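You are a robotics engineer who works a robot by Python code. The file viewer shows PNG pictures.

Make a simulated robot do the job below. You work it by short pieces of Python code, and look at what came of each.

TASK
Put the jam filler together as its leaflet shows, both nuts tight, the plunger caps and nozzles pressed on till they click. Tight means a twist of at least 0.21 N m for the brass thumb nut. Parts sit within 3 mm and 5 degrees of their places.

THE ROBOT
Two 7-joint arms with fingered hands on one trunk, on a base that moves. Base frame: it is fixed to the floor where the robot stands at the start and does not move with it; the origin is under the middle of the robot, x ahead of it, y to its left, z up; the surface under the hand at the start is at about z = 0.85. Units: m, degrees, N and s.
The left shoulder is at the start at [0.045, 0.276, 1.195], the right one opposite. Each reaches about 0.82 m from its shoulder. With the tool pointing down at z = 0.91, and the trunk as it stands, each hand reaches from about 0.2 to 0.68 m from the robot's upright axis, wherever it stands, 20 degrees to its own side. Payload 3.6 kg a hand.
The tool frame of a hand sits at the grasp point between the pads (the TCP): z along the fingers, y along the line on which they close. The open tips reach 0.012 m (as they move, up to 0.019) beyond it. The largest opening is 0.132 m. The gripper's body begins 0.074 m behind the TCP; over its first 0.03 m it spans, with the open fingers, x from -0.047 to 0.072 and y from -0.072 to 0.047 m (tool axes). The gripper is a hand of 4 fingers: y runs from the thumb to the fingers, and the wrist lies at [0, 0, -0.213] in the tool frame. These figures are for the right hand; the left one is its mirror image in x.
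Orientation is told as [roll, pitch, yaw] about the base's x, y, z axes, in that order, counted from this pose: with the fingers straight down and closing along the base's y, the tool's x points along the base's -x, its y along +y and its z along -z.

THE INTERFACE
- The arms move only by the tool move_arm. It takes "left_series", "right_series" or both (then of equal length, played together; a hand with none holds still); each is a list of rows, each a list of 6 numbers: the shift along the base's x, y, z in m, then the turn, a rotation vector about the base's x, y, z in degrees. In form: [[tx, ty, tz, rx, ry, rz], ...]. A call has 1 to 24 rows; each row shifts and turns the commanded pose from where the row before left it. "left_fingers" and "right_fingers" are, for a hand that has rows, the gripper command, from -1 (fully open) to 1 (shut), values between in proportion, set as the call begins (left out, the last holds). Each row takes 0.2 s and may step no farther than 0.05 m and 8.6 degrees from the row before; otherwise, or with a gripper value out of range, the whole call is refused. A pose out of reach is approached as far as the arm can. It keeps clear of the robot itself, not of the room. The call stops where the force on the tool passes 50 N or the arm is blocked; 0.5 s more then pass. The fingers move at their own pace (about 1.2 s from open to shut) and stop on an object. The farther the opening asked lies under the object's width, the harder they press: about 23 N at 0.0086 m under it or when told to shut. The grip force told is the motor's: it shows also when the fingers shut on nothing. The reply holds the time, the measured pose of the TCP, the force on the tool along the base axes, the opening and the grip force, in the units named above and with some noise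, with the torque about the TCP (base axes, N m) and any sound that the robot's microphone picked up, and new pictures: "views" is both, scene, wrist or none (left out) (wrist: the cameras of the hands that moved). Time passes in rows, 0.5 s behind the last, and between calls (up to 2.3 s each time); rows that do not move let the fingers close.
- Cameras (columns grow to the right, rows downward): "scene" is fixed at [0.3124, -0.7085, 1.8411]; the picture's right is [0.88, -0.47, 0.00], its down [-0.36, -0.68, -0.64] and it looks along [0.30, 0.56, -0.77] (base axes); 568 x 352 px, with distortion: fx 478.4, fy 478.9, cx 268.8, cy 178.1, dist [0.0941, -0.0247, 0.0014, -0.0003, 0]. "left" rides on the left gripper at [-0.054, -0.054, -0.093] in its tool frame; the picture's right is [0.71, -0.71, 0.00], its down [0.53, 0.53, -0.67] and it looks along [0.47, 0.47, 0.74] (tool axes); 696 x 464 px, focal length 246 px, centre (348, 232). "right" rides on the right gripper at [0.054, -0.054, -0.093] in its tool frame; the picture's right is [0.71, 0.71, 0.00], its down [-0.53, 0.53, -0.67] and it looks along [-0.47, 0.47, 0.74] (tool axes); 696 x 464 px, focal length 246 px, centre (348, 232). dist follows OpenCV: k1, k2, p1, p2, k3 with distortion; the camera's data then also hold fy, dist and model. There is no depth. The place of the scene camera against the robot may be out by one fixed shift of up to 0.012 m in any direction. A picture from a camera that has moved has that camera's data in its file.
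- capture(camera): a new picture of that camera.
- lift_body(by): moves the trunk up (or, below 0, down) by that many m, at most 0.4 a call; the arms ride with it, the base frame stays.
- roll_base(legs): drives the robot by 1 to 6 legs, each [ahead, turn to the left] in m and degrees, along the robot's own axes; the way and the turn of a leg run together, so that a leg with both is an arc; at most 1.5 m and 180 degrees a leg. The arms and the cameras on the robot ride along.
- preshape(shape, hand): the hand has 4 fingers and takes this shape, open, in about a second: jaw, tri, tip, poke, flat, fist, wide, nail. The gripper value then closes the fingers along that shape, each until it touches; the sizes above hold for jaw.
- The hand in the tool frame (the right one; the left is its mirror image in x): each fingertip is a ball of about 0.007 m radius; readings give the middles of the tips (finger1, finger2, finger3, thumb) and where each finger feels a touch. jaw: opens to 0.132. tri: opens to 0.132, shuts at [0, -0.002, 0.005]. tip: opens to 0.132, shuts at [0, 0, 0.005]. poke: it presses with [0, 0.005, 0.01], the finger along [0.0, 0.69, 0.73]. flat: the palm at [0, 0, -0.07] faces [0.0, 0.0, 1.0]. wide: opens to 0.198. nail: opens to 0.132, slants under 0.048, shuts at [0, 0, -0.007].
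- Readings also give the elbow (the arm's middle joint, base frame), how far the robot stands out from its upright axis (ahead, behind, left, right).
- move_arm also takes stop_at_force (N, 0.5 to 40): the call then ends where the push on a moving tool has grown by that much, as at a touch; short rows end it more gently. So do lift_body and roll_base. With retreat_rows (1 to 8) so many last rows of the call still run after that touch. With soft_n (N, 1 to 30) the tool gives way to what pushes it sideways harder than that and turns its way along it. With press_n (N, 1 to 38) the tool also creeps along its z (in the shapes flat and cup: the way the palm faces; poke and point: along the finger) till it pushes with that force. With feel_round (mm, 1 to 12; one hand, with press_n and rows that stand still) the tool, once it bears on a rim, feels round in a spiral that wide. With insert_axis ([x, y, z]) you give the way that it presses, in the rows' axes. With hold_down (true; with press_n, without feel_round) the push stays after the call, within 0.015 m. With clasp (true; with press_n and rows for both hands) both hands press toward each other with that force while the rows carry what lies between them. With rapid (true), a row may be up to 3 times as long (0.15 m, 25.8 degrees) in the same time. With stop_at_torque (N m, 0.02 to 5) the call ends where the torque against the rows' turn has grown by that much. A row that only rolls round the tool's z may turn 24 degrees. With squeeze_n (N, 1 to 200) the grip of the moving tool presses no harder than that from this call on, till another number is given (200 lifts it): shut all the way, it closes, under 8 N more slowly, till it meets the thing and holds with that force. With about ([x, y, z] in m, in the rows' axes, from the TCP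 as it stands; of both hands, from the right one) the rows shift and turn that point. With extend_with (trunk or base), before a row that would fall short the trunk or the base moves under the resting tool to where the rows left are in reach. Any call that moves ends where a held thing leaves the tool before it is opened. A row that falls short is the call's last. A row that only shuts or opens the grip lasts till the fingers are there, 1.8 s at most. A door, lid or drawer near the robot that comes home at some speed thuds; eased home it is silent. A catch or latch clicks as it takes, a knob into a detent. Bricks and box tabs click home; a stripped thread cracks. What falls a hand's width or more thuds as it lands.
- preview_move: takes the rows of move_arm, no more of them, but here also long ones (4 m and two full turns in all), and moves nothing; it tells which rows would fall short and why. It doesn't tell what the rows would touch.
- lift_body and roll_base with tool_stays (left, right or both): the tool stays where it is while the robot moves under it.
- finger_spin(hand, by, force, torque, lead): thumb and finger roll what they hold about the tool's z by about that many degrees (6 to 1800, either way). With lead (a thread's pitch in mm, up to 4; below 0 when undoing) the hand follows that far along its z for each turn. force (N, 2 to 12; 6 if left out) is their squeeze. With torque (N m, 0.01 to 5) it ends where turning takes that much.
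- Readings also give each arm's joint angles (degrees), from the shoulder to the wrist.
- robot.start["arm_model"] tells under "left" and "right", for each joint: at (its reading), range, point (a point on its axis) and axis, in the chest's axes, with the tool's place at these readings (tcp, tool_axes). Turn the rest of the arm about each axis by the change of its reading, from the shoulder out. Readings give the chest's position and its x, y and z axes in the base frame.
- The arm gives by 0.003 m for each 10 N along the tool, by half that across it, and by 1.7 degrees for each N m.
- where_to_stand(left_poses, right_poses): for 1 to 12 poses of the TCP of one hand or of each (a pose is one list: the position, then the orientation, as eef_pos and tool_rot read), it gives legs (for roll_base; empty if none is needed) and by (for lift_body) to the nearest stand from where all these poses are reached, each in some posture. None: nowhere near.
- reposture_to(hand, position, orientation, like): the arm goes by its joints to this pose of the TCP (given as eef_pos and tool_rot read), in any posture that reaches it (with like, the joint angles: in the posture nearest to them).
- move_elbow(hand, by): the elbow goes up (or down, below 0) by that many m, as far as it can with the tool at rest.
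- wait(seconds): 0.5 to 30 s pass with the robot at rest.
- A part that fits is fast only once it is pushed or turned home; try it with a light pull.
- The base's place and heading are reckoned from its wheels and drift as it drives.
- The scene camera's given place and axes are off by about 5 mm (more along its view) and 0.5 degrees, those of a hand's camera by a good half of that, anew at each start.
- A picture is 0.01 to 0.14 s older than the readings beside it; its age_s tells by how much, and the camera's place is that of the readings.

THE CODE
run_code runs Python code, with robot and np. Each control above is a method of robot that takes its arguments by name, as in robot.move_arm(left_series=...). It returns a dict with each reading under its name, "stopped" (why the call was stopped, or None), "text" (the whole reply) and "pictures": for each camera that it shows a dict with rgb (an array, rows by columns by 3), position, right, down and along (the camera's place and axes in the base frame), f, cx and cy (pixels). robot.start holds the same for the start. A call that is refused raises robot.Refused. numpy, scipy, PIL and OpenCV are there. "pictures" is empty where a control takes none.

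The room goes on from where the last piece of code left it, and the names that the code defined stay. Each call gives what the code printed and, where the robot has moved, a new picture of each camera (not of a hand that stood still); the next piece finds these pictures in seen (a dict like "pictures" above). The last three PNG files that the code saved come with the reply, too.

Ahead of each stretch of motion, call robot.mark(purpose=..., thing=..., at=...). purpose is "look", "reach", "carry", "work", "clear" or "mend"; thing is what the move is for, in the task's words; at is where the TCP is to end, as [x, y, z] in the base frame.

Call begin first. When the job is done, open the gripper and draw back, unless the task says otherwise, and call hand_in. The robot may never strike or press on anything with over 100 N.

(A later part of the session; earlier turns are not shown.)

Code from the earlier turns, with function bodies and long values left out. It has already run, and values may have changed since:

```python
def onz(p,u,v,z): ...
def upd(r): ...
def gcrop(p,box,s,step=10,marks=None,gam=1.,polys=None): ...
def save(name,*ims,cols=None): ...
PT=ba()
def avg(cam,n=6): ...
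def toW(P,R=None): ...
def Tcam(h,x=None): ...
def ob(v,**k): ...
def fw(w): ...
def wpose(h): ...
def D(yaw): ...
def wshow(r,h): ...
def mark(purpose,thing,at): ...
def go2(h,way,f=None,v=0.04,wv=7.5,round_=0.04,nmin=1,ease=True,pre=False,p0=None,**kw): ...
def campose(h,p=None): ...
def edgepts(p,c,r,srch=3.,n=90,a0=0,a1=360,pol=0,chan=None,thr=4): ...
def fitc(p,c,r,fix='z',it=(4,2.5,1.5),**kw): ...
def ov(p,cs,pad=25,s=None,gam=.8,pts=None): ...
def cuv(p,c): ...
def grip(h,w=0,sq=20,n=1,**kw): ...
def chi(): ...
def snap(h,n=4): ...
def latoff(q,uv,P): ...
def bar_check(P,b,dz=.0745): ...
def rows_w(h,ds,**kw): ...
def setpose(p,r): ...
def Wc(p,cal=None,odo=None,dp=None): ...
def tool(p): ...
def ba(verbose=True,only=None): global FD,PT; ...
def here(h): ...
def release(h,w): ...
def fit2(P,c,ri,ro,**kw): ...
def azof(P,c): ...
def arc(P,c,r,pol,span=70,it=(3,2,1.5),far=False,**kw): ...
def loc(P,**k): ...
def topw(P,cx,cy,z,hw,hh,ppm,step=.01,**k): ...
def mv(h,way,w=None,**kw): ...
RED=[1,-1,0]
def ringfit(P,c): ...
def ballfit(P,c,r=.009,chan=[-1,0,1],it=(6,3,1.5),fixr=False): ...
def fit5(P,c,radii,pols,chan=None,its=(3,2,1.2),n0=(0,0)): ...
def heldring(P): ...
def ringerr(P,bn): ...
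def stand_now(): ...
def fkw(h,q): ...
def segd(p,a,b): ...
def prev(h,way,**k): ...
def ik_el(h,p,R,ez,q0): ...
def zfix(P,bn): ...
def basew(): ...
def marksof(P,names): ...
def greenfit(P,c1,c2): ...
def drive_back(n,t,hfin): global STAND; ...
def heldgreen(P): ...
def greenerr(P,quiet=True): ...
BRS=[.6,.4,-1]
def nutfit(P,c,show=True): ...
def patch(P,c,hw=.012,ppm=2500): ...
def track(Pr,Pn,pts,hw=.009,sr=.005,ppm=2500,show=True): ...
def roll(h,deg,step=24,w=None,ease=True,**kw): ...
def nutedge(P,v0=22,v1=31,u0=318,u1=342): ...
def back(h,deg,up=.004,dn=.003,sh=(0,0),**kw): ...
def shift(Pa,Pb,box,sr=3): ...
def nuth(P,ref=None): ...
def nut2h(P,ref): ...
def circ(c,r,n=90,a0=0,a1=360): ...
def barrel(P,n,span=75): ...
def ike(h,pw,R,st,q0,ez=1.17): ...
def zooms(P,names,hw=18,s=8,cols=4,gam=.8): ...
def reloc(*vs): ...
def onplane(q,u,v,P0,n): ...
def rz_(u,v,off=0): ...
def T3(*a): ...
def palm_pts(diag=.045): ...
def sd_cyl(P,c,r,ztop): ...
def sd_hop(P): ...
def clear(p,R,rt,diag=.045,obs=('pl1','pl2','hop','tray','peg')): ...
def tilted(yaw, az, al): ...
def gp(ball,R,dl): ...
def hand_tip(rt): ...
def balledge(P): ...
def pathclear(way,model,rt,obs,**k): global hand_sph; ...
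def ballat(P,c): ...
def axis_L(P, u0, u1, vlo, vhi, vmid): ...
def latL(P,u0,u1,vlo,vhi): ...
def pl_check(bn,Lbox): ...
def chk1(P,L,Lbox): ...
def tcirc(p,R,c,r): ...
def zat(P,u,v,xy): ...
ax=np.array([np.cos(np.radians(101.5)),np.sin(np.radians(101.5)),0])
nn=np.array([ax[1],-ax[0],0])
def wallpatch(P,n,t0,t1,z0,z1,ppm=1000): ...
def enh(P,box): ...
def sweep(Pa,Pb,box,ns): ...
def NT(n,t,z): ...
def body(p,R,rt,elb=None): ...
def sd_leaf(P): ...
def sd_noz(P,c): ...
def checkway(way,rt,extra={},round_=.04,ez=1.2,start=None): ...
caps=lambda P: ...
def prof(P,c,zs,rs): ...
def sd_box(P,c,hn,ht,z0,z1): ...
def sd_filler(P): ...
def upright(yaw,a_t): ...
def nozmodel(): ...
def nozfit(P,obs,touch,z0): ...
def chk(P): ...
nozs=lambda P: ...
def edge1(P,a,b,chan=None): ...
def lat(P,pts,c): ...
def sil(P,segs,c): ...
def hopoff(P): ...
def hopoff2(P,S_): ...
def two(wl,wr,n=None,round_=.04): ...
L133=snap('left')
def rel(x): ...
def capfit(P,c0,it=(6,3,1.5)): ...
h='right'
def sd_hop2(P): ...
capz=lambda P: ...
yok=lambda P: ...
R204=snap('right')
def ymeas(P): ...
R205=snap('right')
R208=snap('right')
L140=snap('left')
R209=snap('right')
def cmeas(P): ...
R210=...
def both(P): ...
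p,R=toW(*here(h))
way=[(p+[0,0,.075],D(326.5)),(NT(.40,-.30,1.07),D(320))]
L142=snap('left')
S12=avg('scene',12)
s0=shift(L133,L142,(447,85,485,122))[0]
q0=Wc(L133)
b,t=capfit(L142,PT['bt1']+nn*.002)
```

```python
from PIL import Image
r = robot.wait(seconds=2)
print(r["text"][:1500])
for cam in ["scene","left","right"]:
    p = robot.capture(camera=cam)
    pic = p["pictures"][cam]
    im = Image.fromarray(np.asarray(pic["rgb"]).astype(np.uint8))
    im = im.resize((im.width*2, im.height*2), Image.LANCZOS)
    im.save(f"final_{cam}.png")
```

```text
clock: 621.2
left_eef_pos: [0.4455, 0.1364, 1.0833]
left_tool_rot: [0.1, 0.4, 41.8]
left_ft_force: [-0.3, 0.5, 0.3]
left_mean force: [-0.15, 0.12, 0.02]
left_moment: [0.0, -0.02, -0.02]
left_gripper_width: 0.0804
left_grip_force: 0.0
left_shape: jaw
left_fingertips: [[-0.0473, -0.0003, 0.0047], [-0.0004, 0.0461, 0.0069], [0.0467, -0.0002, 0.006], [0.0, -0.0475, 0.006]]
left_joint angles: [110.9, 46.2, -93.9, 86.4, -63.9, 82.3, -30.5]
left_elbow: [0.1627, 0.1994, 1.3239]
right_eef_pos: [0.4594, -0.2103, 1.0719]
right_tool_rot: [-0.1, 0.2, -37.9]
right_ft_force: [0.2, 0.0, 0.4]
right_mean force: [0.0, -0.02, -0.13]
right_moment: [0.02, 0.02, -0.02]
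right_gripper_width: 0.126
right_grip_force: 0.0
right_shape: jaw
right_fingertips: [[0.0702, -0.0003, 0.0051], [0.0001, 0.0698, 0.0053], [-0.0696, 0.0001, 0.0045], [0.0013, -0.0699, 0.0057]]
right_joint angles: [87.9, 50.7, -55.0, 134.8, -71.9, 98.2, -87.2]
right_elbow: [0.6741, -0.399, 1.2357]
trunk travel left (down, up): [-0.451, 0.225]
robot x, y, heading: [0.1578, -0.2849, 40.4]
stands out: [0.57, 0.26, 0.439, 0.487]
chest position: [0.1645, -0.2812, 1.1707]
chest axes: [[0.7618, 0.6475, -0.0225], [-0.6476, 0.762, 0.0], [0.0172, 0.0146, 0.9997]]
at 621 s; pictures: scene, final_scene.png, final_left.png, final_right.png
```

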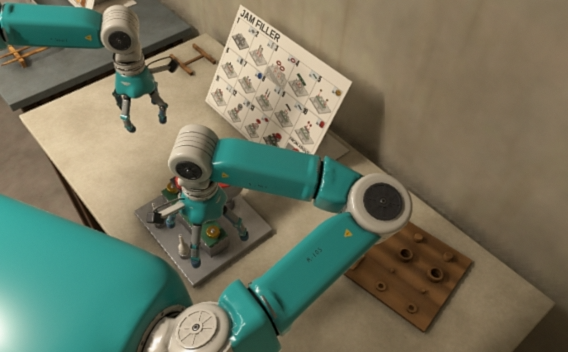

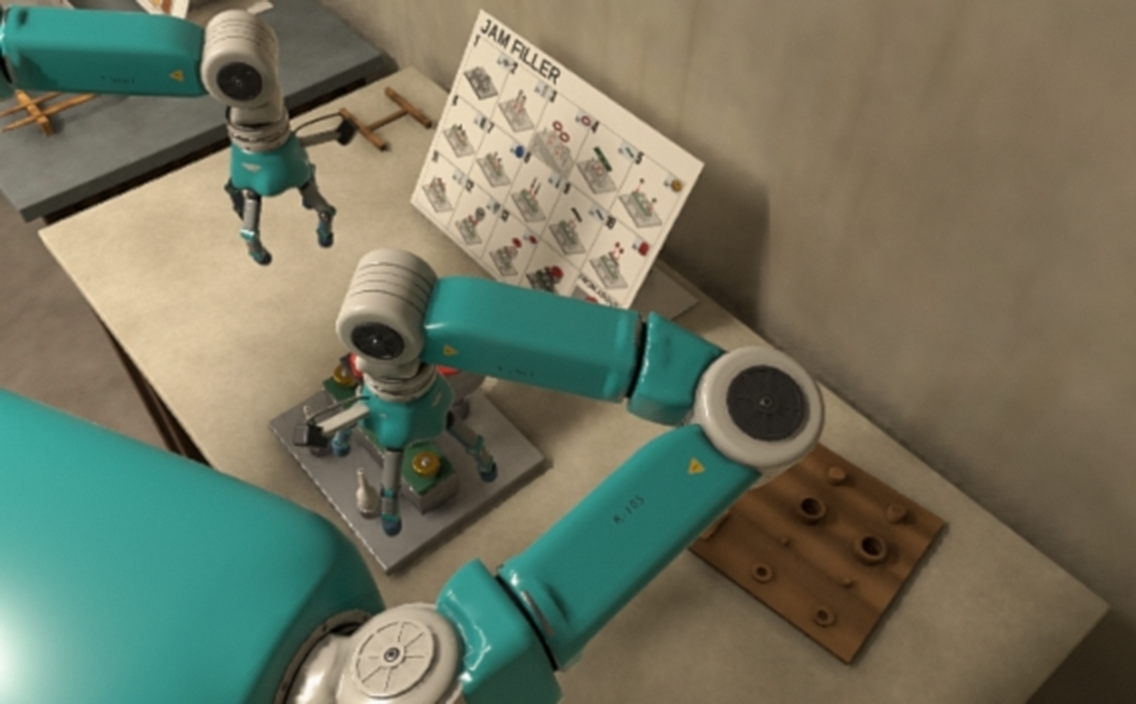

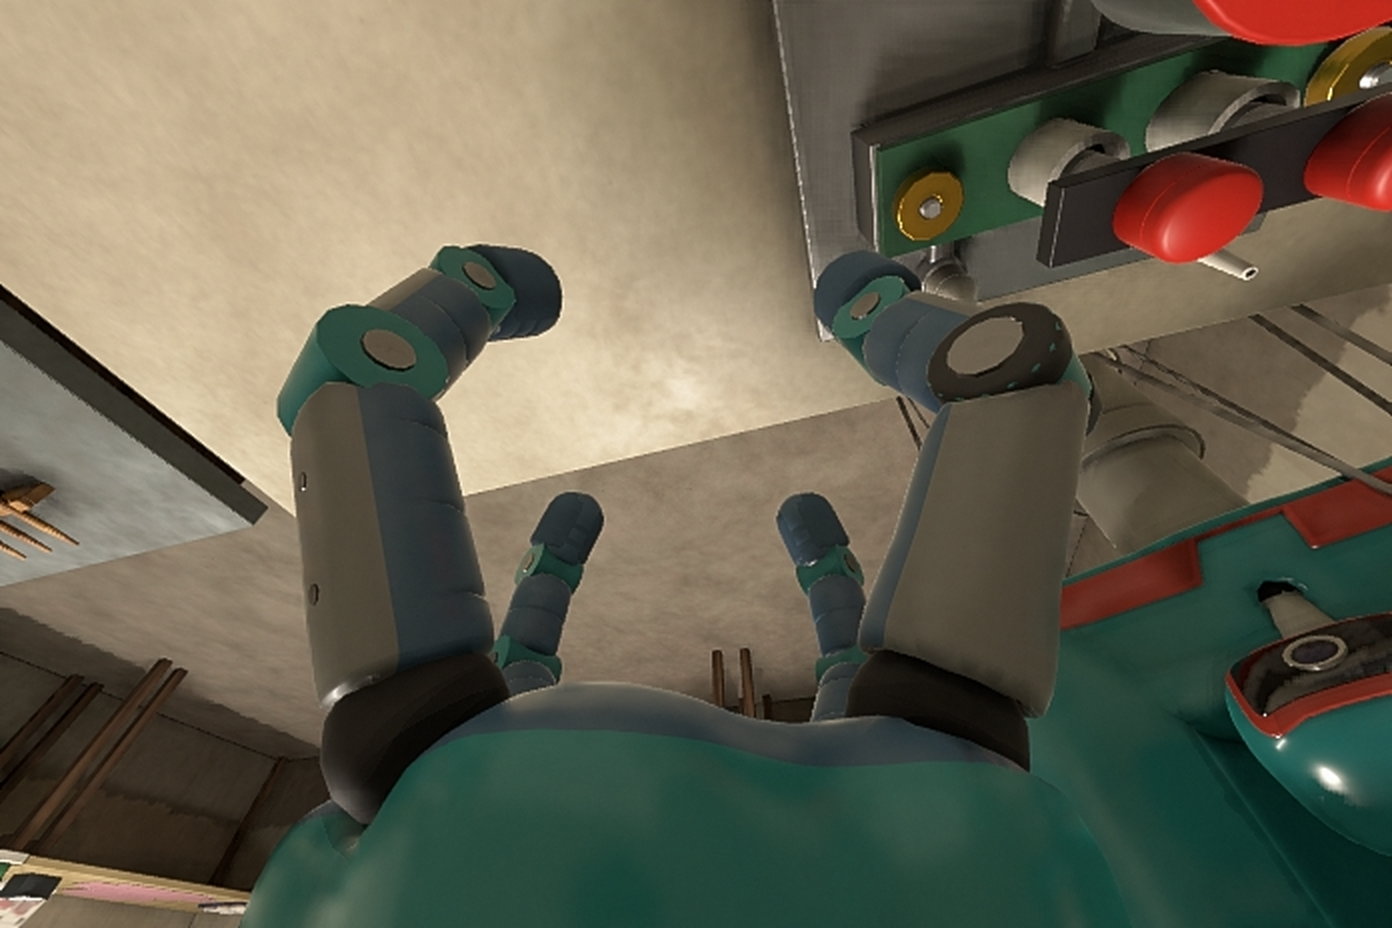

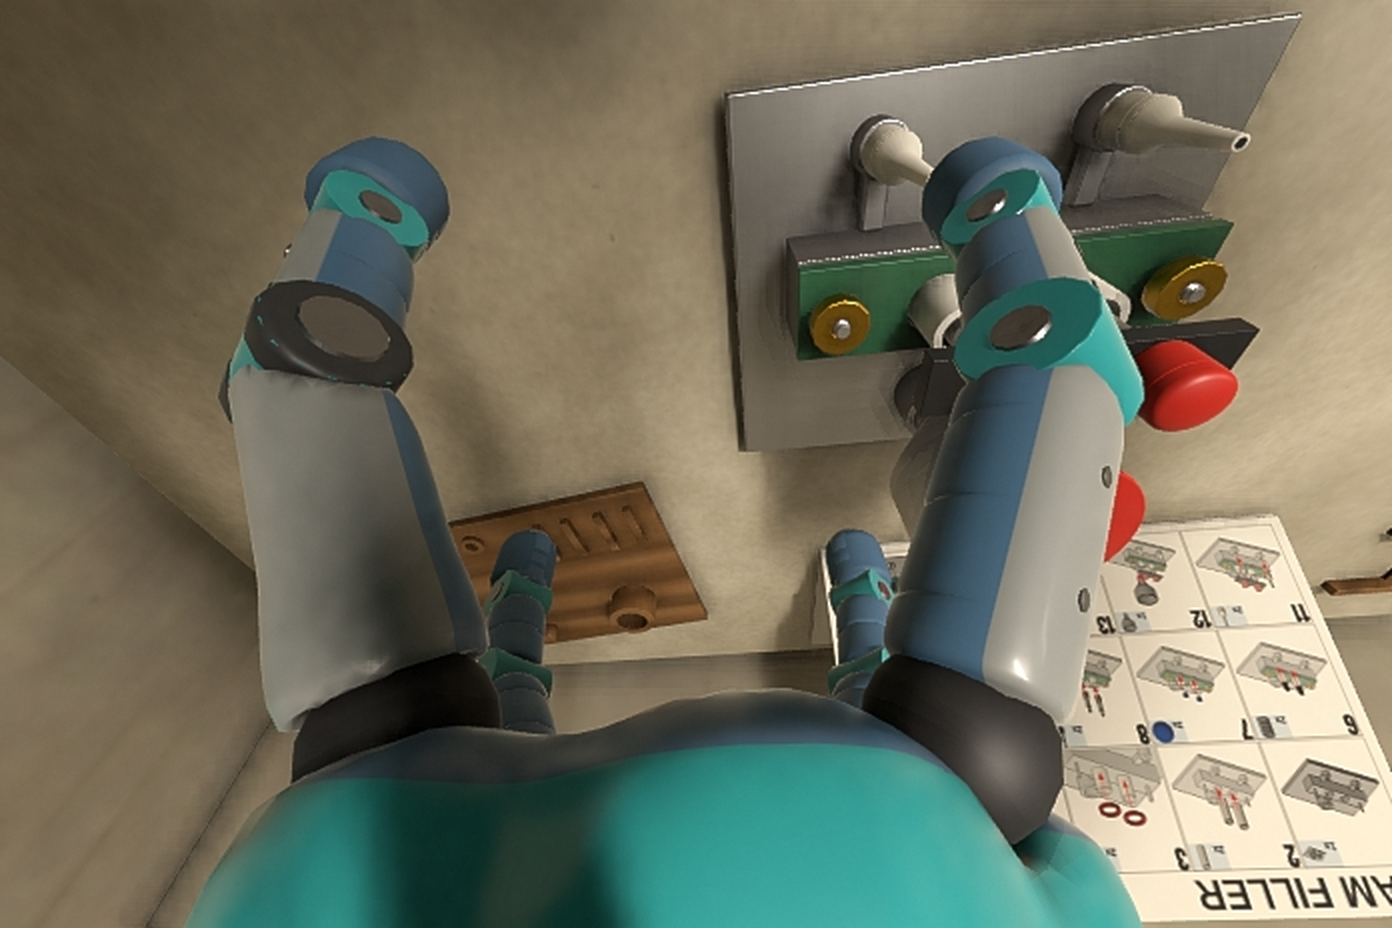

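Request:
hand_in()

```text
Handed in.
```

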